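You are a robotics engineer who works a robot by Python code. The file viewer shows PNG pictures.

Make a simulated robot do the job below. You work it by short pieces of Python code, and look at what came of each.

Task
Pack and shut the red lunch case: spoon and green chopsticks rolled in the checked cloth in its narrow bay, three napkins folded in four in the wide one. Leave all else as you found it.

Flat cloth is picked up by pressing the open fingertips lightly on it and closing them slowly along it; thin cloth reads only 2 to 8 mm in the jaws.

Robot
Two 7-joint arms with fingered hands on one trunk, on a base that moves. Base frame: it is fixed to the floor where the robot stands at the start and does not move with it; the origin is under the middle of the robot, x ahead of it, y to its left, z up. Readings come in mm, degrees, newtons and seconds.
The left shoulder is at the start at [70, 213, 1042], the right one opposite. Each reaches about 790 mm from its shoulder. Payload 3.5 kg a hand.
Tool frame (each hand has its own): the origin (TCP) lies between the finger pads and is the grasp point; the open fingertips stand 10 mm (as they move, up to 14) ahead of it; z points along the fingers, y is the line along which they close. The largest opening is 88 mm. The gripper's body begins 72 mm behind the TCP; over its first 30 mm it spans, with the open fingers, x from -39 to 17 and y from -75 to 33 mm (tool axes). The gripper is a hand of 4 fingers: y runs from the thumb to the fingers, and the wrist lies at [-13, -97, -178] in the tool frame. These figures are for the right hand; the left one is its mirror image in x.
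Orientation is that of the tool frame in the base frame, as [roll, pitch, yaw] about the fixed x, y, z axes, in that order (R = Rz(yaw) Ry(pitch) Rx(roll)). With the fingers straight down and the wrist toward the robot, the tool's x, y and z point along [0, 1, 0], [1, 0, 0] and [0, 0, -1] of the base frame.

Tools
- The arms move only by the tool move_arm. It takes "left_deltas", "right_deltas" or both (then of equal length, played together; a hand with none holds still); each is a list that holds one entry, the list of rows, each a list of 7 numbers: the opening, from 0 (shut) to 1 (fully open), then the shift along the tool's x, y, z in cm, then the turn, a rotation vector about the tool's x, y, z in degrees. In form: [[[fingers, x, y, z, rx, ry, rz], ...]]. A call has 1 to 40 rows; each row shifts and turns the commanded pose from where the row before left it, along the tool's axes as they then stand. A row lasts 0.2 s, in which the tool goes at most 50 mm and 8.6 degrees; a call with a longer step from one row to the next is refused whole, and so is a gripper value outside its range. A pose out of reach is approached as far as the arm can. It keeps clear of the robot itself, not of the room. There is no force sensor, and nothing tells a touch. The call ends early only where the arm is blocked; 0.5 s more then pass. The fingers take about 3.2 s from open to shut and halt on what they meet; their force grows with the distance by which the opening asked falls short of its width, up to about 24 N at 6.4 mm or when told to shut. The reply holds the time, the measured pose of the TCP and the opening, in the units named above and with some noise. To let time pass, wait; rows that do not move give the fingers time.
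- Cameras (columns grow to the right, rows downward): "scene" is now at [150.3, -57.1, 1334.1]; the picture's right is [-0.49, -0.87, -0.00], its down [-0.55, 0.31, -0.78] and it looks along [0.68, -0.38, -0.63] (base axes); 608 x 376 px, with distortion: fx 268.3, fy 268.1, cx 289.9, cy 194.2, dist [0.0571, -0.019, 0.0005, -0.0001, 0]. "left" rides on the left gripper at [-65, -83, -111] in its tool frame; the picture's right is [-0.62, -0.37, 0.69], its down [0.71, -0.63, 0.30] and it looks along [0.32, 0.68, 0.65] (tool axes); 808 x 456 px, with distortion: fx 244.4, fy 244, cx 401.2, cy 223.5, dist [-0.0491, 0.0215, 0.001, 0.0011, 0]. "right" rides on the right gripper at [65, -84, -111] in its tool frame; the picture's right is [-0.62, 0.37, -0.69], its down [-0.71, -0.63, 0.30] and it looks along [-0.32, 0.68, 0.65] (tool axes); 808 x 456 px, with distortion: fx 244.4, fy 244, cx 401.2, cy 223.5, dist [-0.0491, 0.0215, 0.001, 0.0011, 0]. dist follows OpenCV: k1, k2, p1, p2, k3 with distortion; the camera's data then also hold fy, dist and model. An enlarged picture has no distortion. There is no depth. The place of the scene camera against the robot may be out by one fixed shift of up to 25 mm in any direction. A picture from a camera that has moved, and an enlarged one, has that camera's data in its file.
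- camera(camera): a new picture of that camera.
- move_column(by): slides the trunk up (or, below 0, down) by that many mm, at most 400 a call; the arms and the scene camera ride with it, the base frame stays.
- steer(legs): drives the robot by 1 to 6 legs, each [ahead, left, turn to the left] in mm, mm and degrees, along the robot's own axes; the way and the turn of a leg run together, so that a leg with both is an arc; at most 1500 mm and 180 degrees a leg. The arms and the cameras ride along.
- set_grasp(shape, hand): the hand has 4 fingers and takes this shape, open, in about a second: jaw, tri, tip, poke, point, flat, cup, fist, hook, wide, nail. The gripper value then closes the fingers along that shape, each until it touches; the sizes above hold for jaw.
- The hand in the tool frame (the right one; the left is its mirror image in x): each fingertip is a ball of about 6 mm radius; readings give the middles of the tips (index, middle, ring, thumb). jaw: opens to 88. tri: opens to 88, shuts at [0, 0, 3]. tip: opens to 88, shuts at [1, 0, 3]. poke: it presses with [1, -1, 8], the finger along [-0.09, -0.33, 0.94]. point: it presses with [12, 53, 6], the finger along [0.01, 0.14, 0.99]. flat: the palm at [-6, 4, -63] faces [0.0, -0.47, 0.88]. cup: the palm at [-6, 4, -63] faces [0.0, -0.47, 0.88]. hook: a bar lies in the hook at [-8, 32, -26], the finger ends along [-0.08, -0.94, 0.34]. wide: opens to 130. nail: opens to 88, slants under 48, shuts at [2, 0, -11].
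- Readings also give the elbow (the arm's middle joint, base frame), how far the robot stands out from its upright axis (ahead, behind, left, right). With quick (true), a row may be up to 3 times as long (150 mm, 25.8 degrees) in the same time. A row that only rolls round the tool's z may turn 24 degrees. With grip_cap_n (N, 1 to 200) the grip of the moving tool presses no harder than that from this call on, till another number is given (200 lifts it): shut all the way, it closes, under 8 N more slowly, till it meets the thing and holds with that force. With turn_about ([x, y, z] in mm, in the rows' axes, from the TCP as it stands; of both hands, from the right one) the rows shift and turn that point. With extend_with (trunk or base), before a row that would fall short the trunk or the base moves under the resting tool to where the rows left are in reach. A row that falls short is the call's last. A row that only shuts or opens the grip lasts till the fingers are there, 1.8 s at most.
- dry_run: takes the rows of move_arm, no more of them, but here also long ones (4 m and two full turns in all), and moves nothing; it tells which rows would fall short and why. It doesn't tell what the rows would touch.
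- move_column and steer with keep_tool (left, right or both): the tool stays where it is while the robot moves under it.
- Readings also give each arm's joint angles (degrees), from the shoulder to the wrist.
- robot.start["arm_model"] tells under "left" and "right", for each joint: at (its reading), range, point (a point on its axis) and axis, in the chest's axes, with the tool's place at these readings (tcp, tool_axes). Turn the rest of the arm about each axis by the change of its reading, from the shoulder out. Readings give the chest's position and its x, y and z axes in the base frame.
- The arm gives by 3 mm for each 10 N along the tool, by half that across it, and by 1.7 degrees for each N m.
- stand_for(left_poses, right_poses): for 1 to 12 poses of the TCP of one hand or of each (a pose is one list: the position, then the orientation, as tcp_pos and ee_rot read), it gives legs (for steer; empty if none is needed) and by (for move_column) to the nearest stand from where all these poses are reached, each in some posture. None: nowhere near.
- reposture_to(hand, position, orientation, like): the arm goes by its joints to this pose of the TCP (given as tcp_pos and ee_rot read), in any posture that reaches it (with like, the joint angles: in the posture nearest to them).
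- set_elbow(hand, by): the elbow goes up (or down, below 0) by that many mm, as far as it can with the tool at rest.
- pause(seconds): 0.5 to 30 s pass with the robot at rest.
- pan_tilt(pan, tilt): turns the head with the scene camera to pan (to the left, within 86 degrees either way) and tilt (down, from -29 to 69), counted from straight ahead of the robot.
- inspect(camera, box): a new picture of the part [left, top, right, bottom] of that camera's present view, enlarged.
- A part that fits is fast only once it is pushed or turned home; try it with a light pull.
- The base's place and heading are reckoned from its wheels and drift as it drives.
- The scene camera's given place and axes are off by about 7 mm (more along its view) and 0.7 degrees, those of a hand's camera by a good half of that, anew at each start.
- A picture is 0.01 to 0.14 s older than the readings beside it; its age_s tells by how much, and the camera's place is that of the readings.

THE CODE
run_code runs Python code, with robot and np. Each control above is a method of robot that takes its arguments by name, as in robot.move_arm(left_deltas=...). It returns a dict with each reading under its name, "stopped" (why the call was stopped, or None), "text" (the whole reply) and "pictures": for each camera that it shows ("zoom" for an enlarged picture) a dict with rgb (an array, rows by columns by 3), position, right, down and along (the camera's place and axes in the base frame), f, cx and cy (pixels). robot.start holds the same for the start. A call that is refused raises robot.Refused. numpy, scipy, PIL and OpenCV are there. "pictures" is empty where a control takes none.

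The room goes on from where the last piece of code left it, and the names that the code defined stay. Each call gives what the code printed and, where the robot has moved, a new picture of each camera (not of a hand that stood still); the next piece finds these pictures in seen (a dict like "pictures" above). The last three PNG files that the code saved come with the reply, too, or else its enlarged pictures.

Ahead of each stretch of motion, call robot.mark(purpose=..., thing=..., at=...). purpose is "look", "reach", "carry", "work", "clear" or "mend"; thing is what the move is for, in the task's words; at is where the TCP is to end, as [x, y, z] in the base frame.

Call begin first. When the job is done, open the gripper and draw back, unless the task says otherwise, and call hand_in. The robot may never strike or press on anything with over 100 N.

Request:
begin()

```text
The code runs in /workdir/runs/start0.
time_s: 0.0
left_tcp_pos: [559.8, -81.6, 1021.9]
left_ee_rot: [179.8, 0.3, 90.2]
left_gripper_width: 87.8
left_shape: jaw
left_fingertips: [[-4.9, 49.3, 1.8], [9.1, 49.5, 3.1], [22.7, 49.8, -0.1], [-0.2, -50.1, 1.1]]
left_joint angles: [137.0, -14.9, 59.5, 61.7, 64.2, -23.5, -10.1]
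left_elbow: [270.9, 113.0, 1236.0]
right_tcp_pos: [306.3, -468.7, 1072.7]
right_ee_rot: [-179.4, -0.2, 89.9]
right_gripper_width: 87.8
right_shape: jaw
right_fingertips: [[4.7, 49.2, 1.5], [-9.2, 50.3, 3.2], [-23.6, 51.1, 0.9], [-0.5, -50.2, 1.5]]
right_joint angles: [169.4, 0.5, -83.5, 110.3, -66.4, -37.3, -26.3]
right_elbow: [128.1, -244.0, 1331.0]
trunk travel left (down, up): [-605.0, 235.0]
robot x, y, heading: [-5.0, 2.3, 0.3]
stands out: [620.0, 260.0, 280.0, 530.0]
chest position: [2.4, -1.8, 1041.9]
chest axes: [[1.0, 0.0, -0.0023], [0.0, 1.0, 0.0017], [0.0023, -0.0017, 1.0]]
head pan, tilt: [-29.4, 38.8]
at 0 s; pictures: scene, right, left
```

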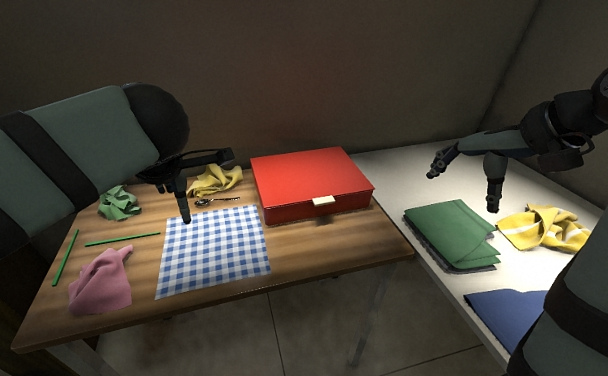

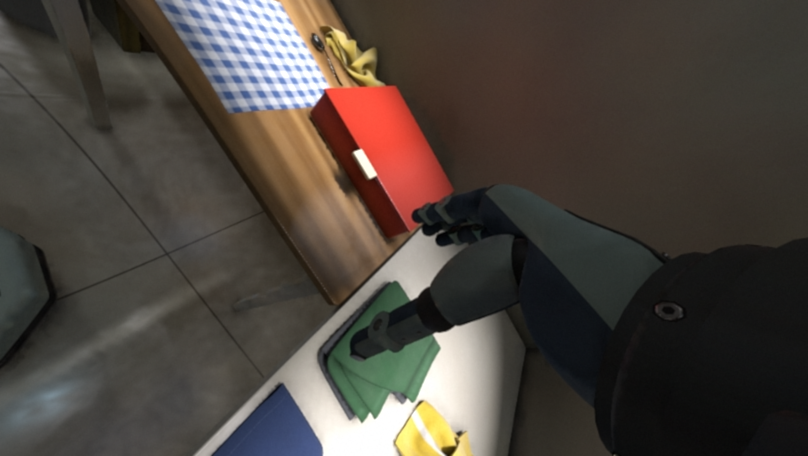

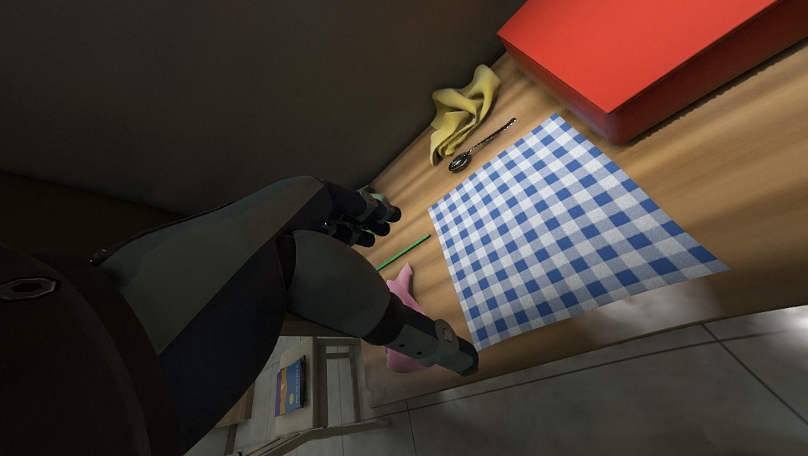

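```python
import json
print(robot.start.keys())
for k,v in robot.start.items():
    if k not in ('pictures',): print(k, v)
for c,p in robot.start['pictures'].items():
    print(c, {k:(v if k!='rgb' else v.shape) for k,v in p.items()})
r1=robot.inspect(camera='scene', box=[20,150,290,330])
r2=robot.inspect(camera='scene', box=[230,130,400,245])
r3=robot.inspect(camera='scene', box=[380,170,608,376])
print(r1['text'])
print(r1['pictures']['zoom']['rgb'].shape)
```

```text
dict_keys(['stopped', 'text', 'time_s', 'left_tcp_pos', 'left_ee_rot', 'left_gripper_width', 'left_shape', 'left_fingertips', 'left_joint angles', 'left_elbow', 'right_tcp_pos', 'right_ee_rot', 'right_gripper_width', 'right_shape', 'right_fingertips', 'right_joint angles', 'right_elbow', 'trunk travel left (down, up)', 'robot x, y, heading', 'stands out', 'chest position', 'chest axes', 'head pan, tilt', 'pictures', 'arm_model'])
stopped None
text time_s: 0.0
left_tcp_pos: [559.8, -81.6, 1021.9]
left_ee_rot: [179.8, 0.3, 90.2]
left_gripper_width: 87.8
left_shape: jaw
left_fingertips: [[-4.9, 49.3, 1.8], [9.1, 49.5, 3.1], [22.7, 49.8, -0.1], [-0.2, -50.1, 1.1]]
left_joint angles: [137.0, -14.9, 59.5, 61.7, 64.2, -23.5, -10.1]
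left_elbow: [270.9, 113.0, 1236.0]
right_tcp_pos: [306.3, -468.7, 1072.7]
right_ee_rot: [-179.4, -0.2, 89.9]
right_gripper_width: 87.8
right_shape: jaw
right_fingertips: [[4.7, 49.2, 1.5], [-9.2, 50.3, 3.2], [-23.6, 51.1, 0.9], [-0.5, -50.2, 1.5]]
right_joint angles: [169.4, 0.5, -83.5, 110.3, -66.4, -37.3, -26.3]
right_elbow: [128.1, -244.0, 1331.0]
trunk travel left (down, up): [-605.0, 235.0]
robot x, y, heading: [-5.0, 2.3, 0.3]
stands out: [620.0, 260.0, 280.0, 530.0]
chest position: [2.4, -1.8, 1041.9]
chest axes: [[1.0, 0.0, -0.0023], [0.0, 1.0, 0.0017], [0.0023, -0.0017, 1.0]]
head pan, tilt: [-29.4, 38.8]
time_s 0.0
left_tcp_pos [559.8, -81.6, 1021.9]
left_ee_rot [179.8, 0.3, 90.2]
left_gripper_width 87.8
left_shape jaw
left_fingertips [[-4.9, 49.3, 1.8], [9.1, 49.5, 3.1], [22.7, 49.8, -0.1], [-0.2, -50.1, 1.1]]
left_joint angles [137.0, -14.9, 59.5, 61.7, 64.2, -23.5, -10.1]
left_elbow [270.9, 113.0, 1236.0]
right_tcp_pos [306.3, -468.7, 1072.7]
right_ee_rot [-179.4, -0.2, 89.9]
right_gripper_width 87.8
right_shape jaw
right_fingertips [[4.7, 49.2, 1.5], [-9.2, 50.3, 3.2], [-23.6, 51.1, 0.9], [-0.5, -50.2, 1.5]]
right_joint angles [169.4, 0.5, -83.5, 110.3, -66.4, -37.3, -26.3]
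right_elbow [128.1, -244.0, 1331.0]
trunk travel left (down, up) [-605.0, 235.0]
robot x, y, heading [-5.0, 2.3, 0.3]
stands out [620.0, 260.0, 280.0, 530.0]
chest position [2.4, -1.8, 1041.9]
chest axes [[1.0, 0.0, -0.0023], [0.0, 1.0, 0.0017], [0.0023, -0.0017, 1.0]]
head pan, tilt [-29.4, 38.8]
arm_model {'left': {'at': [136.99, -14.86, 59.53, 61.69, 64.19, -23.48, -10.14], 'range': [[-66.0, 170.0], [-23.0, 147.0], [-147.0, 147.0], [2.0, 144.0], [-84.0, 84.0], [-115.0, 115.0], [-172.0, 172.0]], 'point': [[67.6, 147.2, 0.1], [67.6, 214.7, 0.0], [125.8, 192.1, 62.7], [268.0, 115.3, 194.5], [394.0, -69.3, 195.3], [456.9, -64.4, 159.9], [490.3, -64.7, 116.2]], 'axis': [[0.0, -1.0, 0.0017], [-0.7328, 0.0012, 0.6804], [-0.6577, 0.2552, -0.7087], [0.72, 0.4894, -0.492], [0.4741, 0.1709, 0.8637], [0.1427, -0.9829, 0.1161], [-0.608, 0.0055, 0.7939]], 'slides': [False, False, False, False, False, False, False], 'tcp': [555.2, -78.3, -17.1], 'tool_axes': [[-0.0031, 1.0, -0.0093], [1.0, 0.0031, 0.0078], [0.0078, -0.0093, -0.9999]]}, 'right': {'at': [169.38, 0.51, -83.53, 110.34, -66.39, -37.35, -26.25], 'range': [[-66.0, 170.0], [-23.0, 147.0], [-147.0, 147.0], [2.0, 144.0], [-84.0, 84.0], [-115.0, 115.0], [-172.0, 172.0]], 'point': [[67.6, -143.6, 0.6], [67.6, -211.1, 0.7], [83.7, -211.7, 87.7], [124.4, -241.9, 290.0], [139.1, -458.0, 235.0], [205.0, -477.5, 212.4], [237.9, -477.5, 168.3]], 'axis': [[0.0, -1.0, 0.0017], [0.9833, -0.0003, -0.182], [0.182, -0.0072, 0.9833], [0.9772, 0.1124, -0.1801], [-0.2086, 0.3521, -0.9124], [-0.3554, -0.8964, -0.2647], [0.5978, -0.0003, -0.8017]], 'slides': [False, False, False, False, False, False, False], 'tcp': [301.0, -464.9, 34.1], 'tool_axes': [[0.0009, 1.0, 0.0003], [1.0, -0.0009, -0.0051], [-0.0051, 0.0003, -1.0]]}}
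scene {'position': array([ 150.3,  -57.1, 1334.1]), 'right': array([-4.908e-01, -8.713e-01, -3.000e-04]), 'down': array([-0.5483,  0.3092, -0.7771]), 'along': array([ 0.6771, -0.3812, -0.6294]), 'f': 268.3, 'cx': 289.9, 'cy': 194.2, 'fy': 268.1, 'dist': array([ 0.0571, -0.019 ,  0.0005, -0.0001,  0.    ]), 'model': 'radial', 'age_s': 0.014, 'rgb': (376, 608, 3)}
right {'position': array([ 223.6, -403.9, 1184.6]), 'right': array([ 0.3728, -0.6237,  0.687 ]), 'down': array([-0.6338, -0.712 , -0.3023]), 'along': array([ 0.6777, -0.3227, -0.6607]), 'f': 244.4, 'cx': 401.2, 'cy': 223.5, 'fy': 244.0, 'dist': array([-0.0491,  0.0215,  0.001 ,  0.0011,  0.    ]), 'model': 'radial', 'age_s': 0.042, 'rgb': (456, 808, 3)}
left {'position': array([ 476.3, -146.9, 1133.6]), 'right': array([-0.3635, -0.6244, -0.6913]), 'down': array([-0.6303,  0.7113, -0.311 ]), 'along': array([ 0.6859,  0.3227, -0.6522]), 'f': 244.4, 'cx': 401.2, 'cy': 223.5, 'fy': 244.0, 'dist': array([-0.0491,  0.0215,  0.001 ,  0.0011,  0.    ]), 'model': 'radial', 'age_s': 0.014, 'rgb': (456, 808, 3)}
2.12 times; it has an f, cx and cy of its own
(378, 608, 3)
at 0 s; pictures: 002_zoom.png, 003_zoom.png, 004_zoom.png
```

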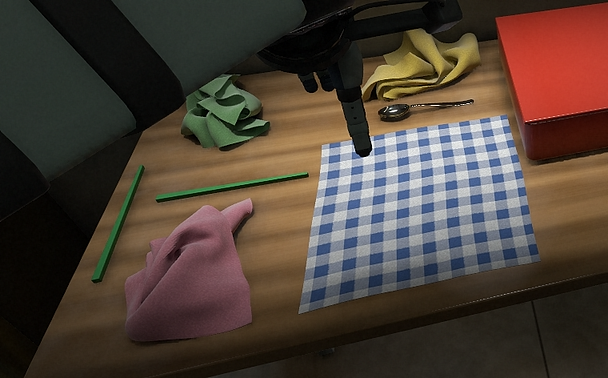

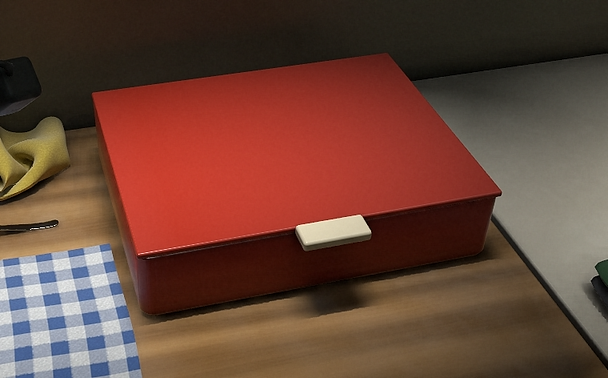

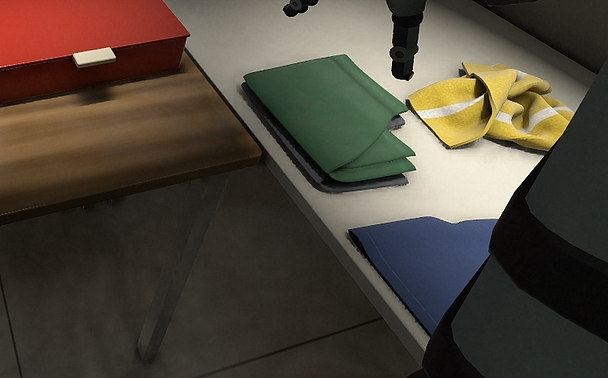

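```python
import cv2, numpy as np
from PIL import Image
from scipy.spatial.transform import Rotation as Rot
np.set_printoptions(precision=1, suppress=True, linewidth=150)
def K(p):
    return np.array([[p['f'],0,p['cx']],[0,p.get('fy',p['f']),p['cy']],[0,0,1.]])
def D(p):
    return np.array(p['dist'],float) if 'dist' in p and p['dist'] is not None else np.zeros(5)
def Rc(p): return np.array([p['right'],p['down'],p['along']],float)
def ray(p,uv):
    u=cv2.undistortPointsIter(np.array([[uv]],float),K(p),D(p),None,None,(cv2.TERM_CRITERIA_COUNT|cv2.TERM_CRITERIA_EPS,50,1e-9))[0,0]
    d=Rc(p).T@np.array([u[0],u[1],1.]); return np.array(p['position'],float), d/np.linalg.norm(d)
def onz(p,uv,z):
    o,d=ray(p,uv); return o+d*(z-o[2])/d[2]
def proj(p,P):
    P=np.atleast_2d(np.array(P,float)); c=(P-np.array(p['position']))@Rc(p).T
    x=c[:,0]/c[:,2]; y=c[:,1]/c[:,2]; k=D(p); r2=x*x+y*y
    f=1+k[0]*r2+k[1]*r2**2+k[4]*r2**3
    xd=x*f+2*k[2]*x*y+k[3]*(r2+2*x*x); yd=y*f+k[2]*(r2+2*y*y)+2*k[3]*x*y
    uv=np.stack([xd*p['f']+p['cx'], yd*p.get('fy',p['f'])+p['cy']],1)
    uv[(c[:,2]<=0)|(r2>5)]=-1e4
    return uv
def tri(obs):
    A=np.zeros((3,3)); b=np.zeros(3); rs=[ray(p,uv) for p,uv in obs]
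    for o,d in rs:
        M=np.eye(3)-np.outer(d,d); A+=M; b+=M@o
    X=np.linalg.solve(A,b)
    return X,[round(float(np.linalg.norm(np.cross(X-o,d))),1) for o,d in rs]
def ortho(p,z,x0,x1,y0,y1,s=2.0,grid=50,gamma=1.0,name=None,marks=None):
    # picture: up = +x, left = +y
    H=int((x1-x0)*s); W=int((y1-y0)*s)
    xs=x1-(np.arange(H)+.5)/s; ys=y1-(np.arange(W)+.5)/s
    X,Y=np.meshgrid(xs,ys,indexing='ij')
    uv=proj(p,np.stack([X.ravel(),Y.ravel(),np.full(X.size,z)],1)).reshape(H,W,2).astype(np.float32)
    im=cv2.remap(np.ascontiguousarray(p['rgb']),uv[...,0],uv[...,1],cv2.INTER_CUBIC)
    if gamma!=1: im=(255*(im/255.)**gamma).astype(np.uint8)
    if grid:
        ov=im.copy()
        for x in range(int(np.ceil(x0/grid))*grid,int(x1)+1,grid):
            r=int((x1-x)*s); cv2.line(ov,(0,r),(W,r),(255,255,255),1)
        for y in range(int(np.ceil(y0/grid))*grid,int(y1)+1,grid):
            c=int((y1-y)*s); cv2.line(ov,(c,0),(c,H),(255,255,255),1)
        im=cv2.addWeighted(ov,.3,im,.7,0)
        for x in range(int(np.ceil(x0/grid))*grid,int(x1)+1,grid):
            cv2.putText(im,str(x),(2,int((x1-x)*s)-2),0,.4,(255,255,0),1)
        for y in range(int(np.ceil(y0/grid))*grid,int(y1)+1,grid):
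            cv2.putText(im,str(y),(int((y1-y)*s)+2,12),0,.4,(0,255,255),1)
    if marks is not None:
        for m in marks: cv2.circle(im,(int((y1-m[1])*s),int((x1-m[0])*s)),4,(255,0,255),1)
    if name: Image.fromarray(im).save(name)
    return im
def save(p,name,gamma=1.0,scale=1):
    im=p['rgb'] if isinstance(p,dict) else p
    if gamma!=1: im=(255*(im/255.)**gamma).astype(np.uint8)
    if scale!=1: im=cv2.resize(im,None,fx=scale,fy=scale,interpolation=cv2.INTER_CUBIC)
    Image.fromarray(im).save(name)
def zoom(cam,box):
    return robot.inspect(camera=cam,box=[int(b) for b in box])['pictures']['zoom']
S0=robot.start['pictures']
s,l,r=S0['scene'],S0['left'],S0['right']
for n,o in dict(
 nearR=[(s,(270.5,273)),(l,(731,269)),(r,(229,113))],
 nearL=[(s,(155,299.5)),(l,(478,350))],
 farL=[(s,(167,218.5)),(l,(427,209))],
 farR=[(s,(256,204.5)),(l,(557,113))],
 lidNL=[(s,(263.5,208)),(l,(607,112)),(r,(325,89))],
 lidFL=[(s,(250,158.5)),(l,(497,33)),(r,(396,86))],
 lidNR=[(s,(375,189)),(r,(410,231))],
 lidFR=[(s,(340,146)),(r,(454,191))],
 ).items(): print(n,*tri(o))
```

```text
nearR [ 497.6 -218.4  787.9] [16.5, 12.7, 5.2]
nearL [563.6  33.4 780.9] [10.8, 10.8]
farL [857.1 -25.7 747.3] [5.4, 5.4]
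farR [ 707.6 -267.3  828.4] [10.6, 10.6]
lidNL [ 646.5 -272.5  856.8] [15.6, 12.4, 3.8]
lidFL [ 898.7 -337.1  856.8] [13.1, 11.1, 2.5]
lidNR [ 593.2 -606.1  826.6] [2.2, 2.2]
lidFR [ 857.9 -676.5  828.4] [1.3, 1.3]
at 0 s; pictures: none, as the robot has not moved
```

```python
zl=zoom('left',[400,40,760,360]); zr=zoom('right',[140,0,470,250]); zs=zoom('scene',[140,130,390,310])
for n,z in (('zl',zl),('zr',zr),('zs',zs)):
    print(z['rgb'].shape, z['f'],z['cx'],z['cy'], z.get('dist'))
    save(z,n+'.png',gamma=.8,scale=2)
```

```text
(455, 808, 3) 337.9 219.9 261.8 None
(455, 808, 3) 430.8 579.4 407.5 None
(378, 608, 3) 567.3 354.9 135.3 None
at 0 s; pictures: zl.png, zr.png, zs.png
```

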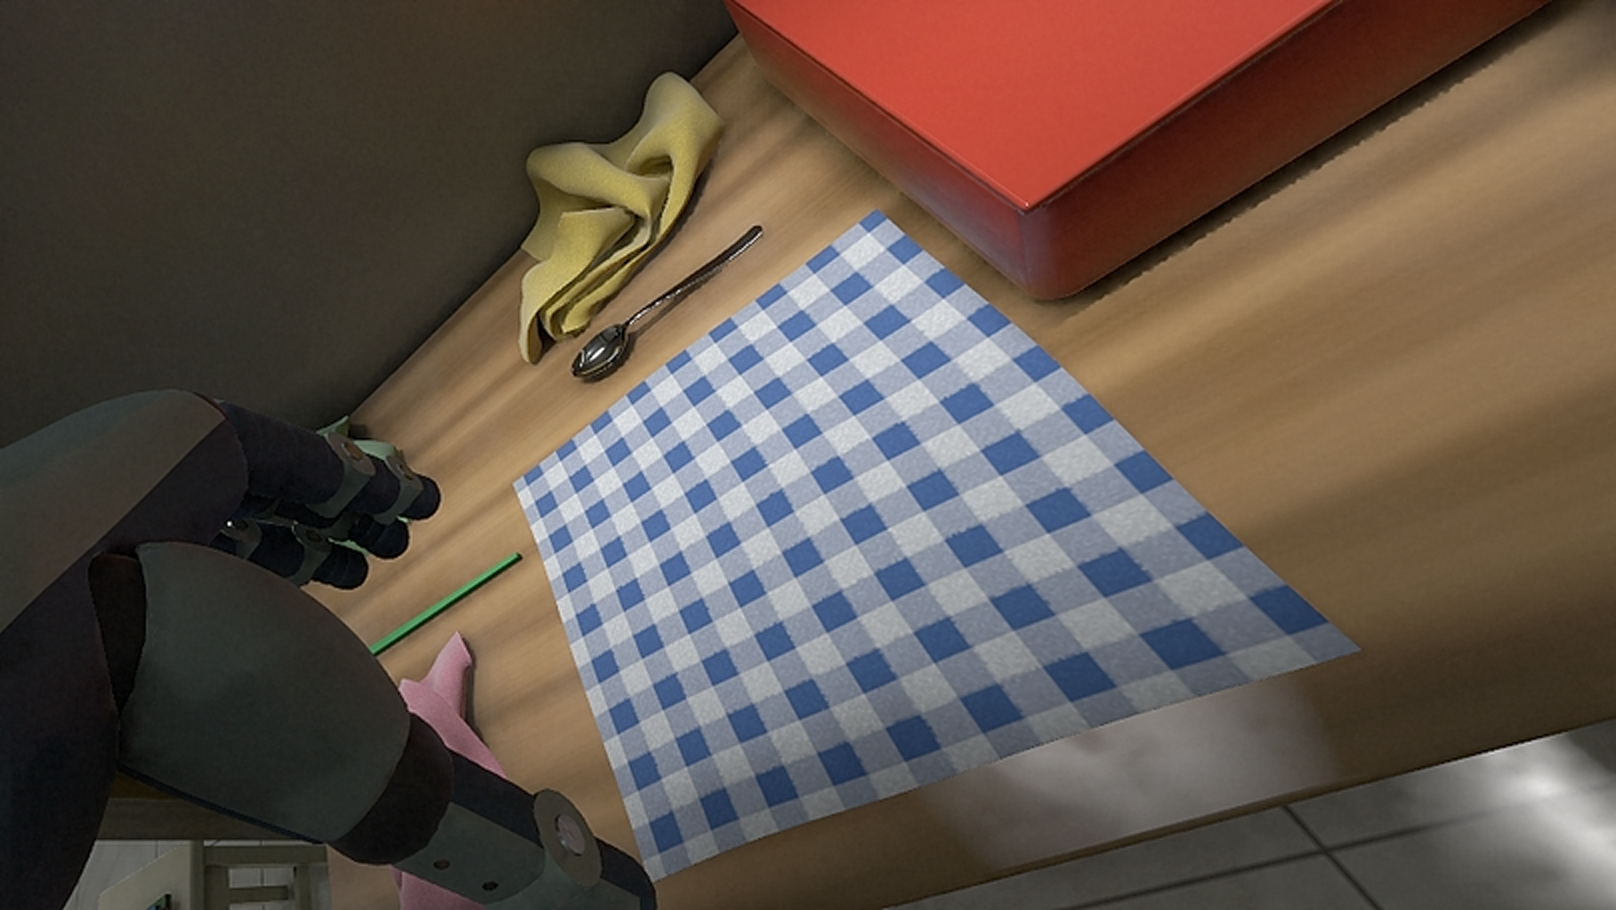

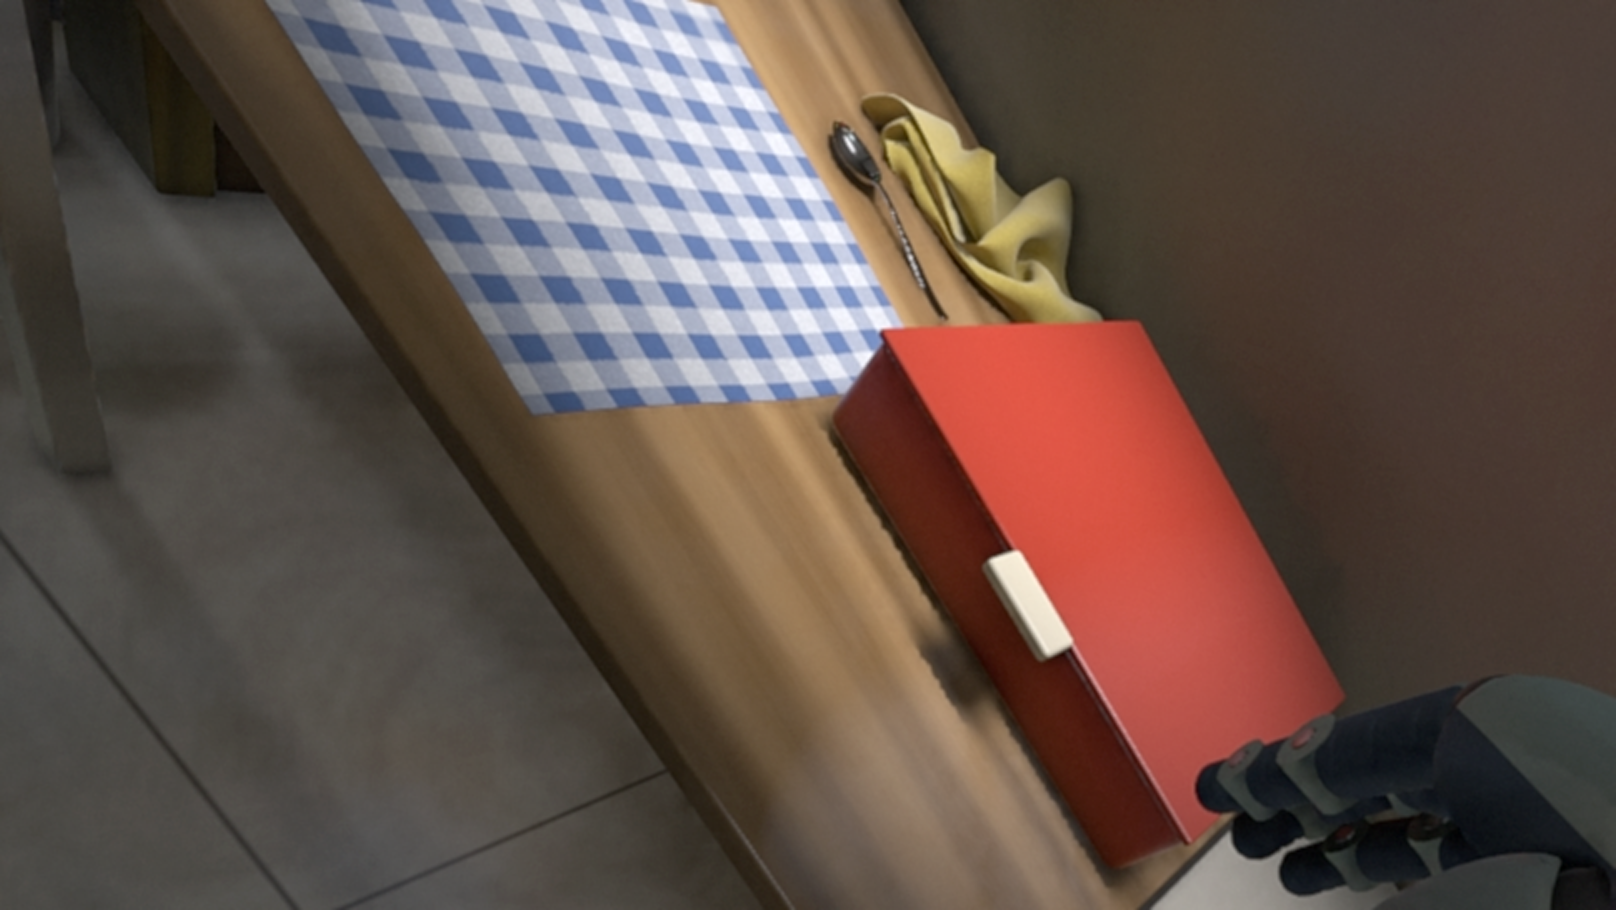

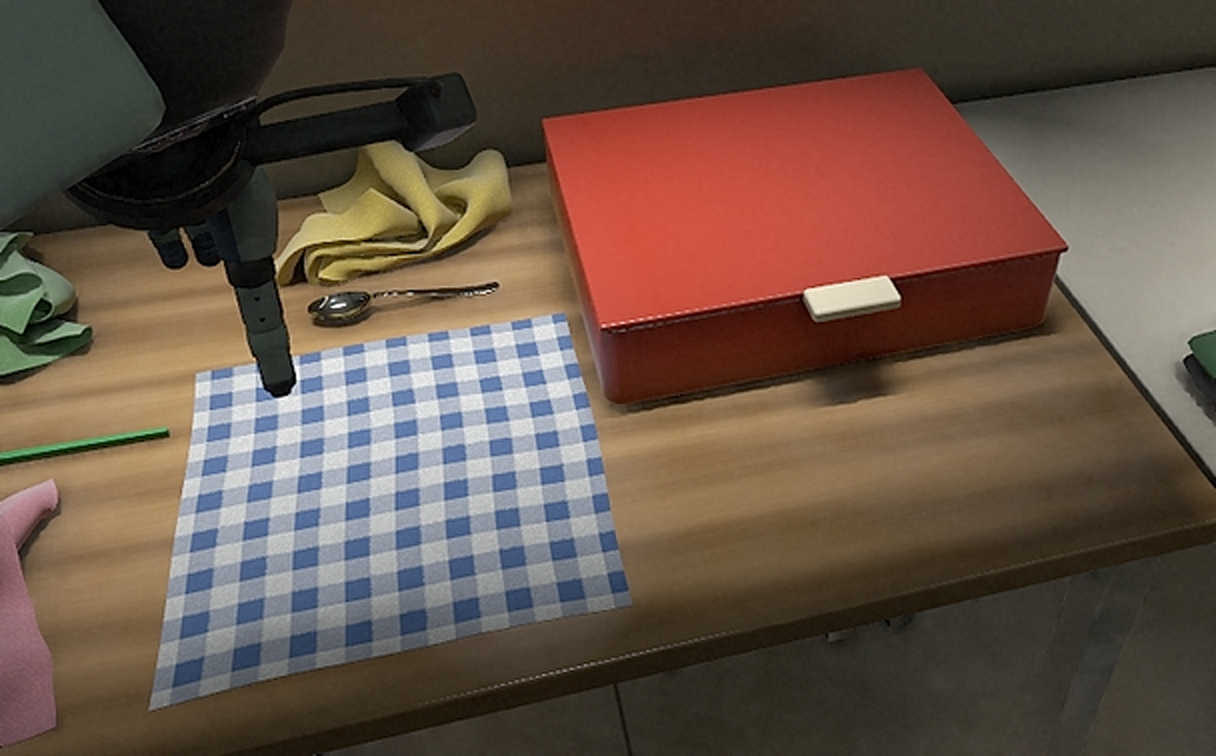

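```python
from scipy.optimize import least_squares
def h(u,v): return ((u+.5)/2-.5,(v+.5)/2-.5)
obs=dict(
 nearR=dict(s=h(632,604),l=h(1361,650),r=h(533,415)),
 farL=dict(s=h(196,373),l=h(513,484),r=h(718,6)),
 farR=dict(s=h(566,313),l=h(877,209)),
 nearL=dict(s=h(149,711),l=h(652,884)),
 lidNL=dict(s=h(601,329),l=h(1027,209),r=h(882,332)),
 lidFL=dict(s=h(542,119),r=h(1141,321)),
 lidNR=dict(s=h(1068,249),r=h(1190,843)),
 lidFR=dict(s=h(921,68),r=h(1345,695)),
 spoonEnd=dict(s=h(498,286),l=h(760,230),r=h(945,318)),
 chop=dict(s=h(168,432),l=h(520,556)),
 tabFL=dict(s=h(804,290),r=h(1018,549)),
 tabFR=dict(s=h(890,276),r=h(1072,643)),
 tabNL=dict(s=h(813,309),r=h(986,563)),
)
Z=dict(s=zs,l=zl,r=zr)
for n,o in obs.items():
    if 'l' in o and 'r' in o: print(n,*tri([(zl,o['l']),(zr,o['r'])]))
def adj(p,d):
    q=dict(p); R=Rot.from_rotvec(np.radians(d[3:6])).as_matrix()
    q['position']=np.array(p['position'])+d[:3]
    for k in ('right','down','along'): q[k]=R@np.array(p[k])
    return q
names=list(obs)
def res(x):
    cams={c:adj(Z[c],x[6*i:6*i+6]) for i,c in enumerate('slr')}
    P=x[20:].reshape(-1,3); out=[]
    for n,X in zip(names,P):
        for c,uv in obs[n].items(): out+=list((proj(cams[c],X)[0]-uv)/.7)
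        if n in('nearR','farL','farR','nearL'): out.append((X[2]-x[18])/.5)
        if n.startswith('lid'): out.append((X[2]-x[19])/.5)
    out+=list(x[:3]/14)+list(x[3:6]/.5)+list(x[6:9]/3.5)+list(x[9:12]/.35)+list(x[12:15]/3.5)+list(x[15:18]/.35)
    return np.array(out)
x0=np.r_[np.zeros(18),790,850,np.ravel([tri([(Z[c],uv) for c,uv in obs[n].items()])[0] for n in names])]
f=least_squares(res,x0); print(f.cost); print(f.x[:18].reshape(3,6).round(2).tolist(), f.x[18:20])
cov=np.linalg.inv(f.jac.T@f.jac); print(np.sqrt(np.diag(cov))[:20])
for n,X in zip(names,f.x[20:].reshape(-1,3)): print(n,X)
```

```text
nearR [ 491.3 -227.8  795.6] [0.1, 0.1]
farL [808.3 -43.7 790.5] [0.5, 0.5]
lidNL [ 636.1 -279.5  864.6] [1.5, 1.5]
spoonEnd [ 791.5 -259.4  794. ] [1.6, 1.6]
17.094545252620776
[[-7.34, -27.63, -0.81, 0.16, -0.19, 0.46], [0.87, 0.31, -3.71, 0.23, -0.0, -0.26], [-0.42, 1.41, 3.76, -0.08, 0.15, 0.01]] [795.1 865.6]
[4.3 4.4 4.4 0.2 0.3 0.2 3.1 3.  2.7 0.3 0.3 0.2 3.  3.1 2.7 0.2 0.2 0.2 5.7 4.9]
nearR [ 491.7 -225.4  795.1]
farL [802.2 -45.9 795.1]
farR [ 737.2 -290.9  795.1]
nearL [554.5  18.5 795.1]
lidNL [ 634.8 -277.5  865.5]
lidFL [ 882.9 -339.6  865.6]
lidNR [ 555.9 -585.6  865.5]
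lidFR [ 801.6 -648.1  865.6]
spoonEnd [ 788.  -258.2  796. ]
chop [750.  -21.  798.3]
tabFL [ 599.9 -402.9  871.1]
tabFR [ 583.4 -458.   871.9]
tabNL [ 580.5 -398.1  867.4]
at 0 s; pictures: none, as the robot has not moved
```

```python
dS=f.x[:6].copy(); ZT=795.
def sc(p): return adj(p,dS)
s=sc(S0['scene'])
ortho(s,ZT,250,1100,-800,450,s=1.2,gamma=.7,name='map.png')
z=sc(zoom('scene',[10,160,180,360]))
ortho(z,ZT,480,1080,-100,420,s=2,gamma=.7,name='map2.png')
save(z,'z.png',gamma=.7,scale=2)
```

```text
at 0 s; pictures: map.png, map2.png, z.png
```

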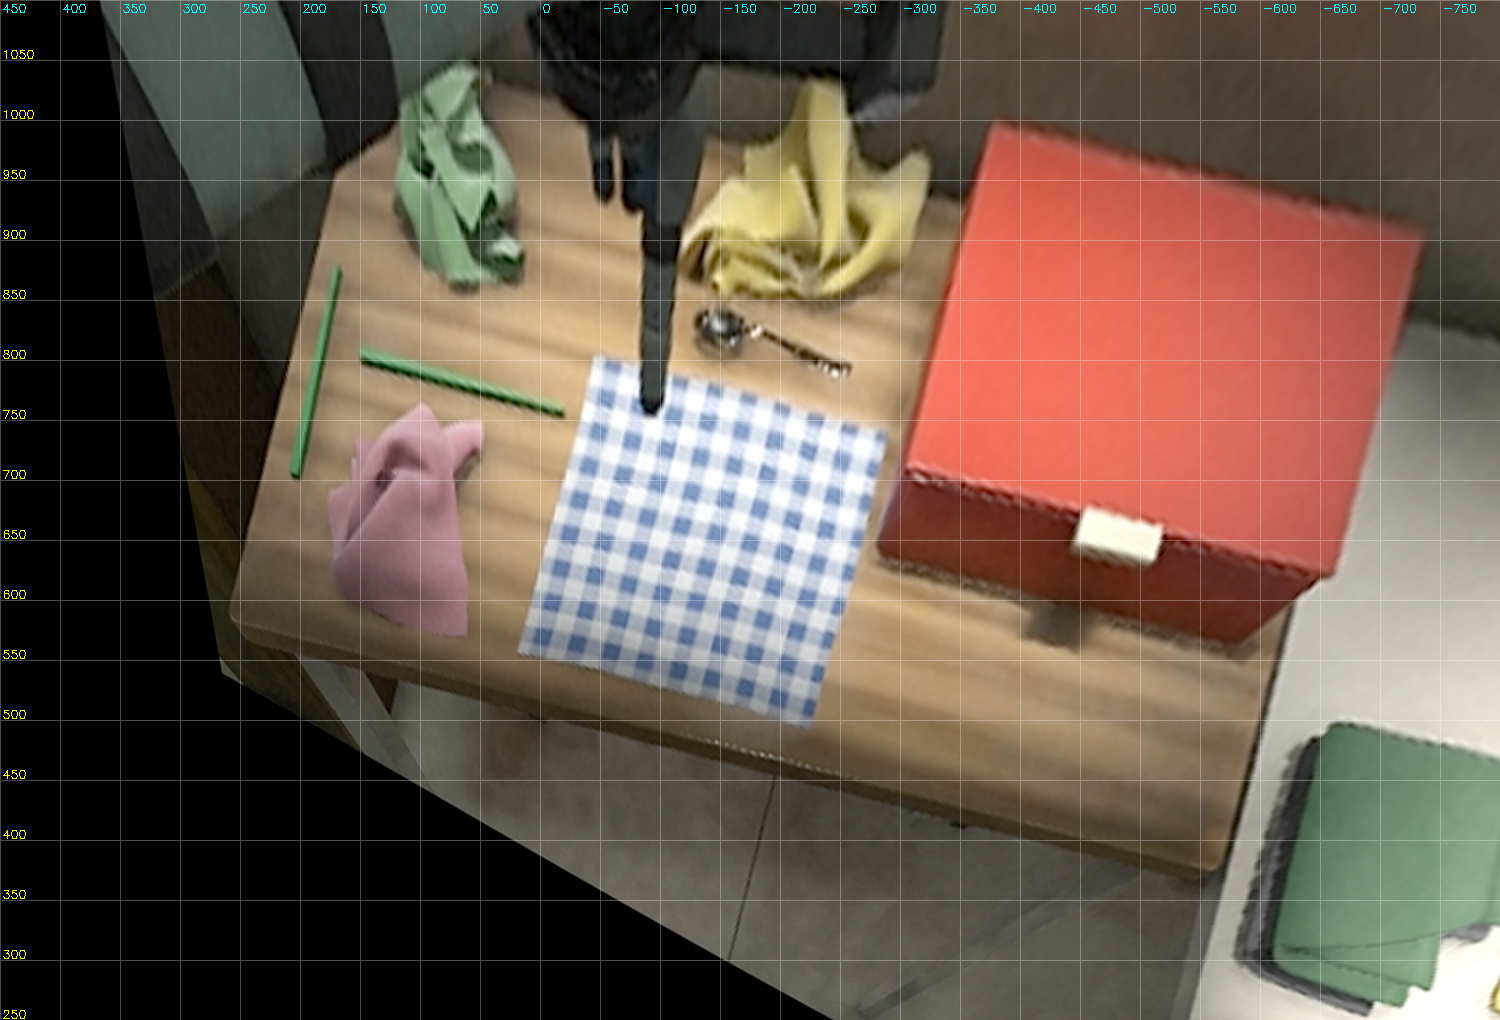

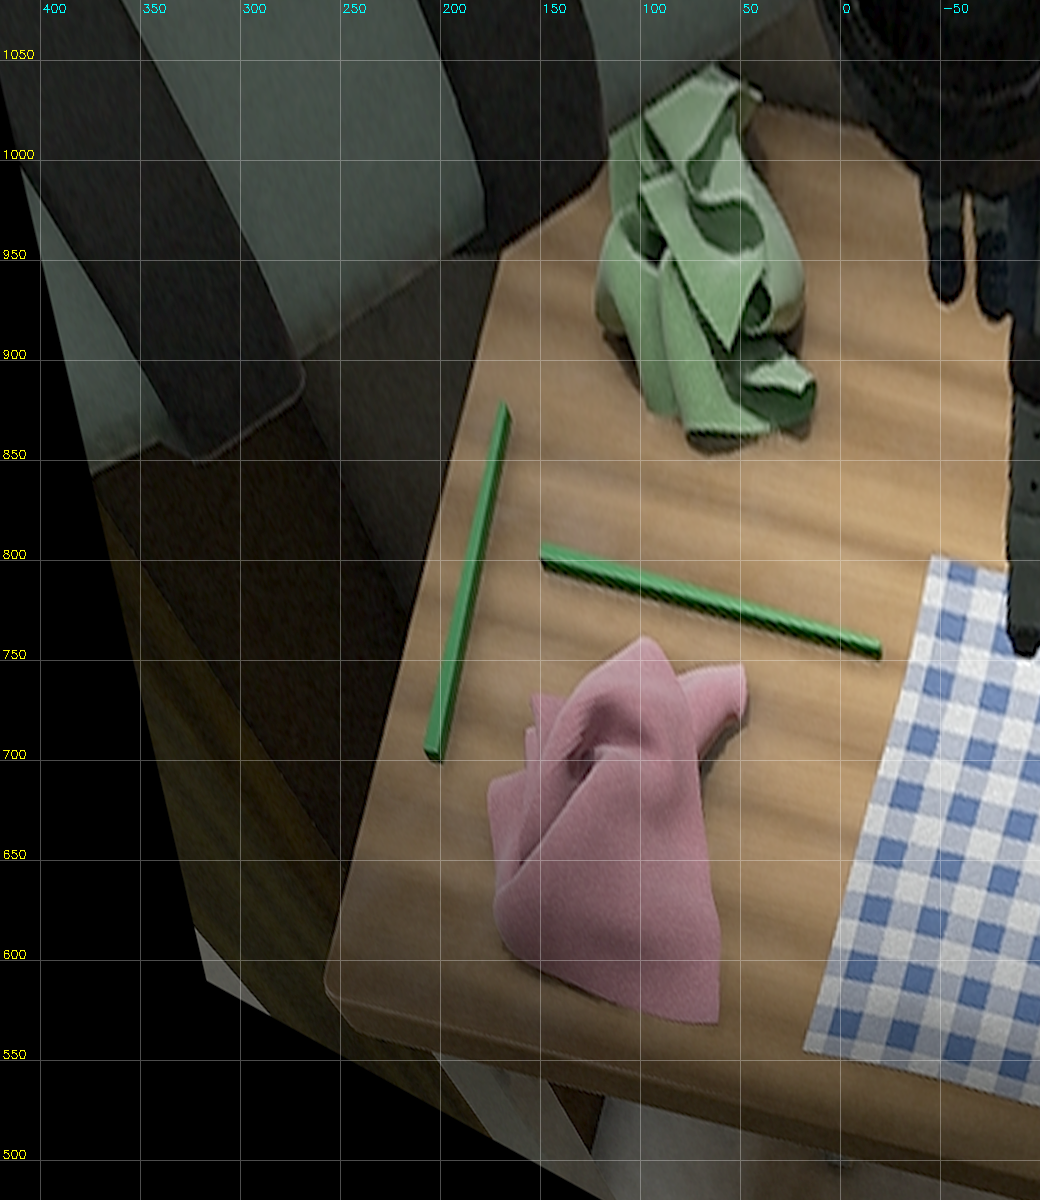

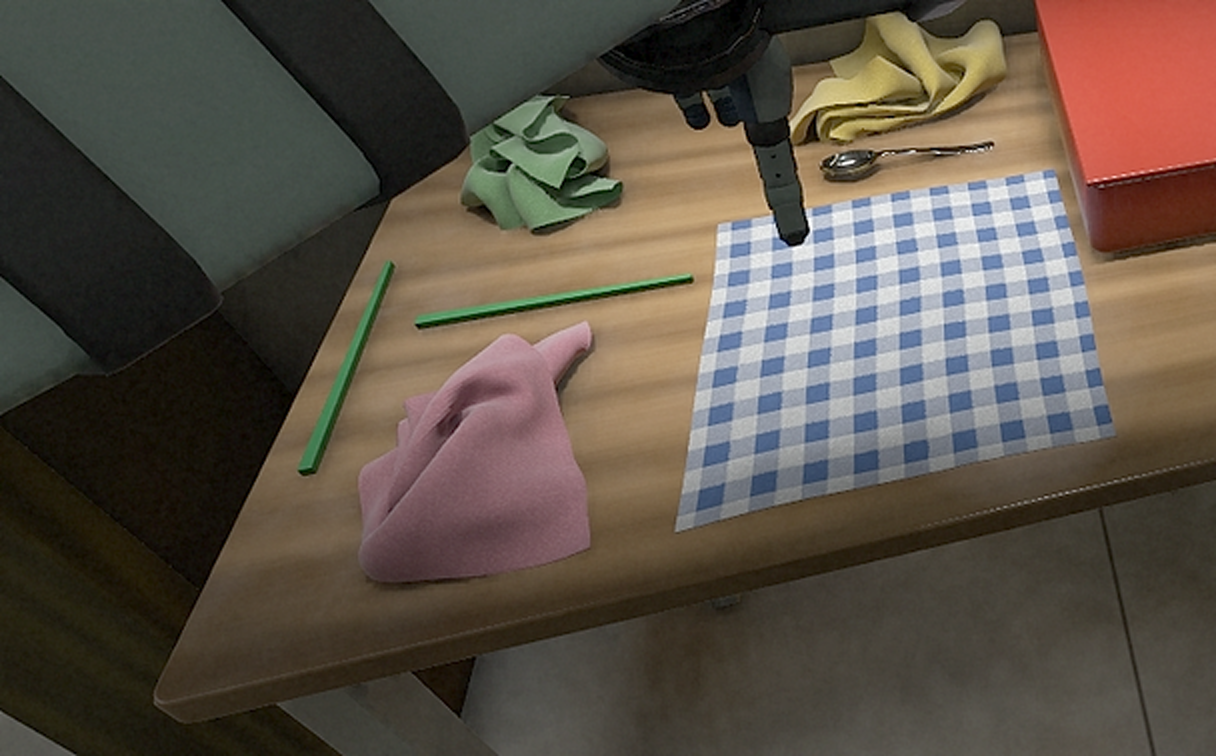

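```python
TH=np.radians(-14.3)
RT=Rot.from_euler('z',TH).as_matrix()   # table axes (u,v,z) in base
def B(P): return RT@np.array(P,float)
def T(P): return RT.T@np.array(P,float)
for n,X in zip(names,f.x[20:].reshape(-1,3)): print(n,T(X))
AM=robot.start['arm_model']
def fk(hand,q,full=False):
    m=AM[hand]; R=np.eye(3); t=np.zeros(3); pts=[]; axs=[]
    for i in range(7):
        a=np.array(m['axis'][i]); a=a/np.linalg.norm(a); p=np.array(m['point'][i])
        pts.append(R@p+t); axs.append(R@a)
        Ri=Rot.from_rotvec(a*np.radians(q[i]-m['at'][i])).as_matrix()
        t=t+R@(p-Ri@p); R=R@Ri
    P=R@np.array(m['tcp'])+t; Rt=R@np.array(m['tool_axes']).T
    return (P,Rt,np.array(pts),np.array(axs)) if full else (P,Rt)
def ik(hand,P,R,q0,it=60,mid=0.02):
    rg=np.array(AM[hand]['range']); q=np.array(q0,float); c=rg.mean(1); w=(rg[:,1]-rg[:,0])/2
    for k in range(it):
        p,Rq,pts,axs=fk(hand,q,True)
        e=np.r_[(P-p)/200,Rot.from_matrix(R@Rq.T).as_rotvec()]
        J=np.vstack([np.cross(axs,p-pts).T/200,axs.T])
        Jp=J.T@np.linalg.inv(J@J.T+.003*np.eye(6))
        dq=np.degrees(Jp@e)
        if k<it-12: dq+=(np.eye(7)-np.linalg.pinv(J)@J)@(-((q-c)/w)**5*15)
        n=np.abs(dq).max()
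        if n>20: dq*=20/n
        q=np.clip(q+dq,rg[:,0],rg[:,1])
    p,Rq=fk(hand,q)
    return q,np.linalg.norm(P-p),np.degrees(np.linalg.norm(Rot.from_matrix(R@Rq.T).as_rotvec())),np.minimum(q-rg[:,0],rg[:,1]-q).min()
for hnd in('left','right'):
    m=AM[hnd]; print(hnd, np.array(m['tool_axes']), np.linalg.norm(np.diff(np.array(m['point']),axis=0),axis=1))
    P,R,pts,axs=fk(hnd,np.zeros(7),True); print(P,R.round(2).tolist());print(pts); print(axs.round(2).tolist())
R0=np.array([[0,1,0],[1,0,0],[0,0,-1.]])
def ori(yaw=0,tilt=0,side=0):
    # in table axes: fingers down, y ahead; tilt>0 points the fingers ahead (about tool x), side about tool y; yaw about the vertical
    return Rot.from_euler('z',yaw,degrees=True).as_matrix()@Rot.from_euler('y',-tilt,degrees=True).as_matrix()@Rot.from_euler('x',side,degrees=True).as_matrix()@R0
qs=dict(left=np.array(AM['left']['at']),right=np.array(AM['right']['at']))
for zc in (1042,1150):
  print('zc',zc)
  for du in (300,400,500,600,700,760):
    row=[]
    for yaw in (-135,-90,-45,0,45,90):
        q,ep,er,mg=ik('left',np.array([du,150,800-zc]),ori(yaw),qs['left'])
        row.append('%4d'%mg if ep<2 and er<1 else '   x')
    print(du,*row, q)
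```

```text
nearR [532.1 -97.  795.1]
farL [788.7 153.7 795.1]
farR [786.2 -99.8 795.1]
nearL [532.8 154.9 795.1]
lidNL [ 683.6 -112.1  865.5]
lidFL [ 939.4 -111.   865.6]
lidNR [ 683.3 -430.2  865.5]
lidFR [ 936.9 -430.1  865.6]
spoonEnd [827.4 -55.6 796. ]
chop [732.  164.9 798.3]
tabFL [ 680.8 -242.3  871.1]
tabFR [ 678.5 -299.7  871.9]
tabNL [ 660.8 -242.4  867.4]
left [[-0.  1. -0.]
 [ 1.  0.  0.]
 [ 0. -0. -1.]] [ 67.5  88.5 208.5 223.5  72.3  55. ]
[  39.9  200.7 -789.4] [[-0.0, 0.8, -0.6], [1.0, -0.0, -0.0], [-0.0, -0.6, -0.8]]
[[  67.6  147.2    0.1]
 [  67.6  214.7   -0. ]
 [  67.8  214.5  -88.5]
 [  39.4  214.2 -295.1]
 [  68.8  213.8 -516.7]
 [  69.1  213.6 -589. ]
 [  69.1  213.5 -644. ]]
[[0.0, -1.0, 0.0], [1.0, 0.0, 0.0], [-0.0, 0.0, 1.0], [0.0, 1.0, -0.0], [1.0, -0.0, 0.0], [-0.0, -1.0, 0.0], [-0.0, 0.0, 1.0]]
right [[ 0.  1.  0.]
 [ 1. -0. -0.]
 [-0.  0. -1.]] [ 67.5  88.5 208.6 223.5  72.3  55. ]
[  39.9 -199.8 -788.6] [[0.0, 0.8, -0.6], [1.0, -0.0, -0.0], [-0.0, -0.6, -0.8]]
[[  67.6 -143.6    0.6]
 [  67.6 -211.1    0.7]
 [  67.8 -211.2  -87.7]
 [  39.4 -211.6 -294.4]
 [  68.9 -212.  -515.9]
 [  69.1 -212.1 -588.2]
 [  69.2 -212.2 -643.2]]
[[0.0, -1.0, 0.0], [-1.0, 0.0, -0.0], [0.0, -0.0, -1.0], [0.0, 1.0, -0.0], [-1.0, 0.0, -0.0], [-0.0, -1.0, 0.0], [0.0, -0.0, -1.0]]
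zc 1042
300   17    4    x    x    x   10 [131.1  -7.5  52.5 133.4  65.  -28.2 119.8]
400   37   26    9    2   13   13 [129.3  -9.8  39.6 111.3  65.4 -30.4  96.8]
500   34   50   33   26   21    6 [121.4 -16.2  26.8  82.5  66.  -38.   76.1]
600    x   41   54   41   19    x [102.3 -23.   -9.1  42.4  52.7 -65.9  65.8]
700    x    x   34   32    4    x [ 92.1 -21.8 -36.3  22.    0.2 -80.2 105.2]
760    x    x    x    x    x    x [ 91.5 -21.1 -38.2  22.    0.1 -77.  104. ]
zc 1150
300   26   14    1    x    2   10 [108.2 -12.8  42.6 122.3  67.9 -12.4 121.8]
400   30   34   19   13   14   10 [109.  -12.1  34.9 101.4  66.3 -18.3  99.6]
500   31   49   40   34   19    6 [102.8 -16.7  24.7  71.6  66.3 -28.7  78.2]
600    x   37   49   43   19    x [ 81.8 -23.  -21.9  26.3  42.7 -68.   77.6]
700    x    x    x   28    7    x [ 73.6 -15.2 -41.8   2.    0.4 -81.6 110.5]
760    x    x    x    x    x    x [ 82.  -20.9 -40.7  22.   -0.  -69.  109.2]
at 0 s; pictures: none, as the robot has not moved
```

```python
last=robot.start
def upd(r):
    global last
    last=r
    return r
def pose(hand,r=None):
    r=r or last
    return RT.T@np.array(r[hand+'_tcp_pos']), RT.T@Rot.from_euler('xyz',r[hand+'_ee_rot'],degrees=True).as_matrix()
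def status(r=None):
    r=r or last
    for hnd in('left','right'):
        P,R=pose(hnd,r); print(hnd,P,'z',R[:,2].round(2).tolist(),'y',R[:,1].round(2).tolist(),'w',r[hnd+'_gripper_width'],r[hnd+'_shape'],'q',np.array(r[hnd+'_joint angles']).round(0).tolist(),'elb',T(r[hnd+'_elbow']).round(0))
    print('t',r['time_s'],'stopped',r['stopped'],'chest',T(r['chest position']),'base',r['robot x, y, heading'])
robot.mark(purpose='reach',thing='lid of the red lunch case',at=B([672,-271,867]).tolist())
r=upd(robot.steer(legs=[[154,-21,-14.6]]))
print(r['text'])
r=upd(robot.pan_tilt(pan=-5,tilt=50))
status()
```

```text
time_s: 3.1
left_tcp_pos: [666.4, -266.9, 1022.2]
left_ee_rot: [179.8, 0.3, 75.1]
left_gripper_width: 87.8
left_shape: jaw
left_fingertips: [[-4.9, 49.3, 1.8], [9.1, 49.5, 3.1], [22.7, 49.8, -0.1], [-0.2, -50.1, 1.1]]
left_joint angles: [127.6, -13.3, 77.6, 53.0, 80.0, -7.7, -22.6]
left_elbow: [464.2, -5.9, 1209.3]
right_tcp_pos: [319.9, -573.8, 1073.4]
right_ee_rot: [-179.4, -0.3, 74.8]
right_gripper_width: 87.8
right_shape: jaw
right_fingertips: [[4.7, 49.2, 1.5], [-9.2, 50.3, 3.2], [-23.6, 51.1, 0.9], [-0.5, -50.2, 1.5]]
right_joint angles: [169.4, 0.5, -83.5, 110.3, -66.4, -37.4, -26.2]
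right_elbow: [207.1, -311.1, 1331.9]
trunk travel left (down, up): [-606.0, 234.0]
robot x, y, heading: [145.6, -40.9, -15.2]
stands out: [620.0, 260.0, 280.0, 530.0]
chest position: [149.1, -43.8, 1042.4]
chest axes: [[0.9652, -0.2614, -0.0022], [0.2614, 0.9652, 0.0017], [0.0017, -0.0022, 1.0]]
head pan, tilt: [-29.4, 38.8]
left [ 712.2  -93.9 1022. ] z [0.0, -0.01, -1.0] y [1.0, -0.01, 0.0] w 87.8 jaw q [128.0, -13.0, 78.0, 53.0, 80.0, -8.0, -23.0] elb [ 451.  109. 1209.]
right [ 452.1 -477.  1073.2] z [-0.01, 0.01, -1.0] y [1.0, -0.02, -0.01] w 87.8 jaw q [169.0, 1.0, -84.0, 110.0, -66.0, -37.0, -26.0] elb [ 278. -250. 1332.]
t 4.3 stopped None chest [ 155.6   -5.4 1042.4] base [145.6, -40.9, -15.2]
at 4 s; pictures: scene, right, left
```

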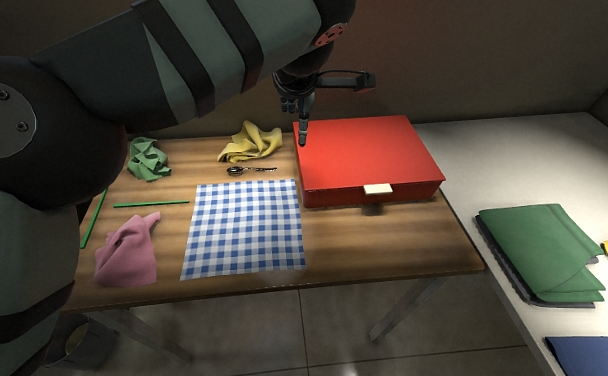

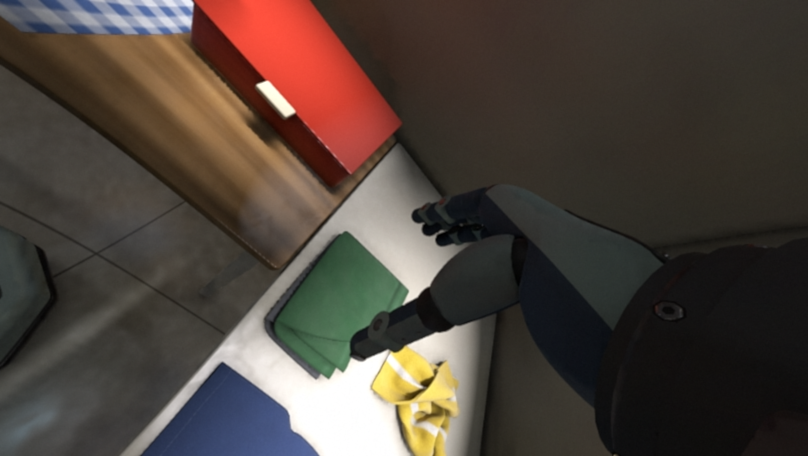

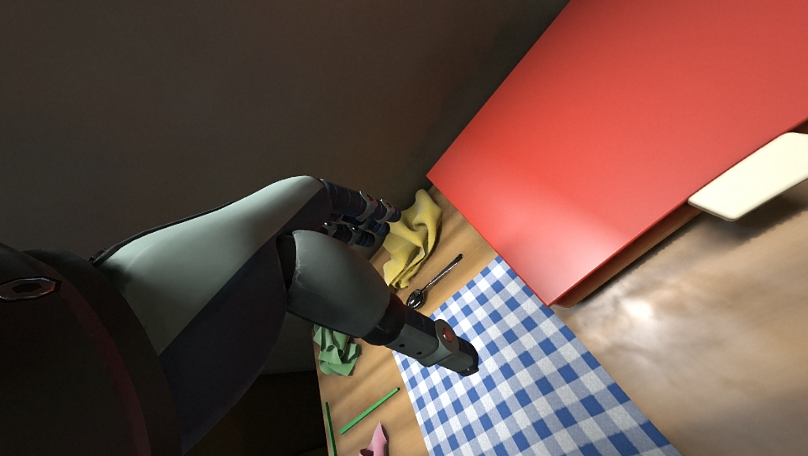

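```python
S1=dict(seen)
zl2=zoom('left',[380,100,808,400]); zr2=zoom('right',[170,20,420,200]); zs2=zoom('scene',[170,100,460,290])
for n,z in (('zl',zl2),('zr',zr2),('zs',zs2)): save(z,n+'.png',gamma=.8,scale=2)
print(S1['scene']['position'],S1['scene']['along'])
```

```text
[ 290.3  -91.6 1314. ] [ 0.6 -0.2 -0.8]
at 4 s; pictures: zl.png, zr.png, zs.png
```

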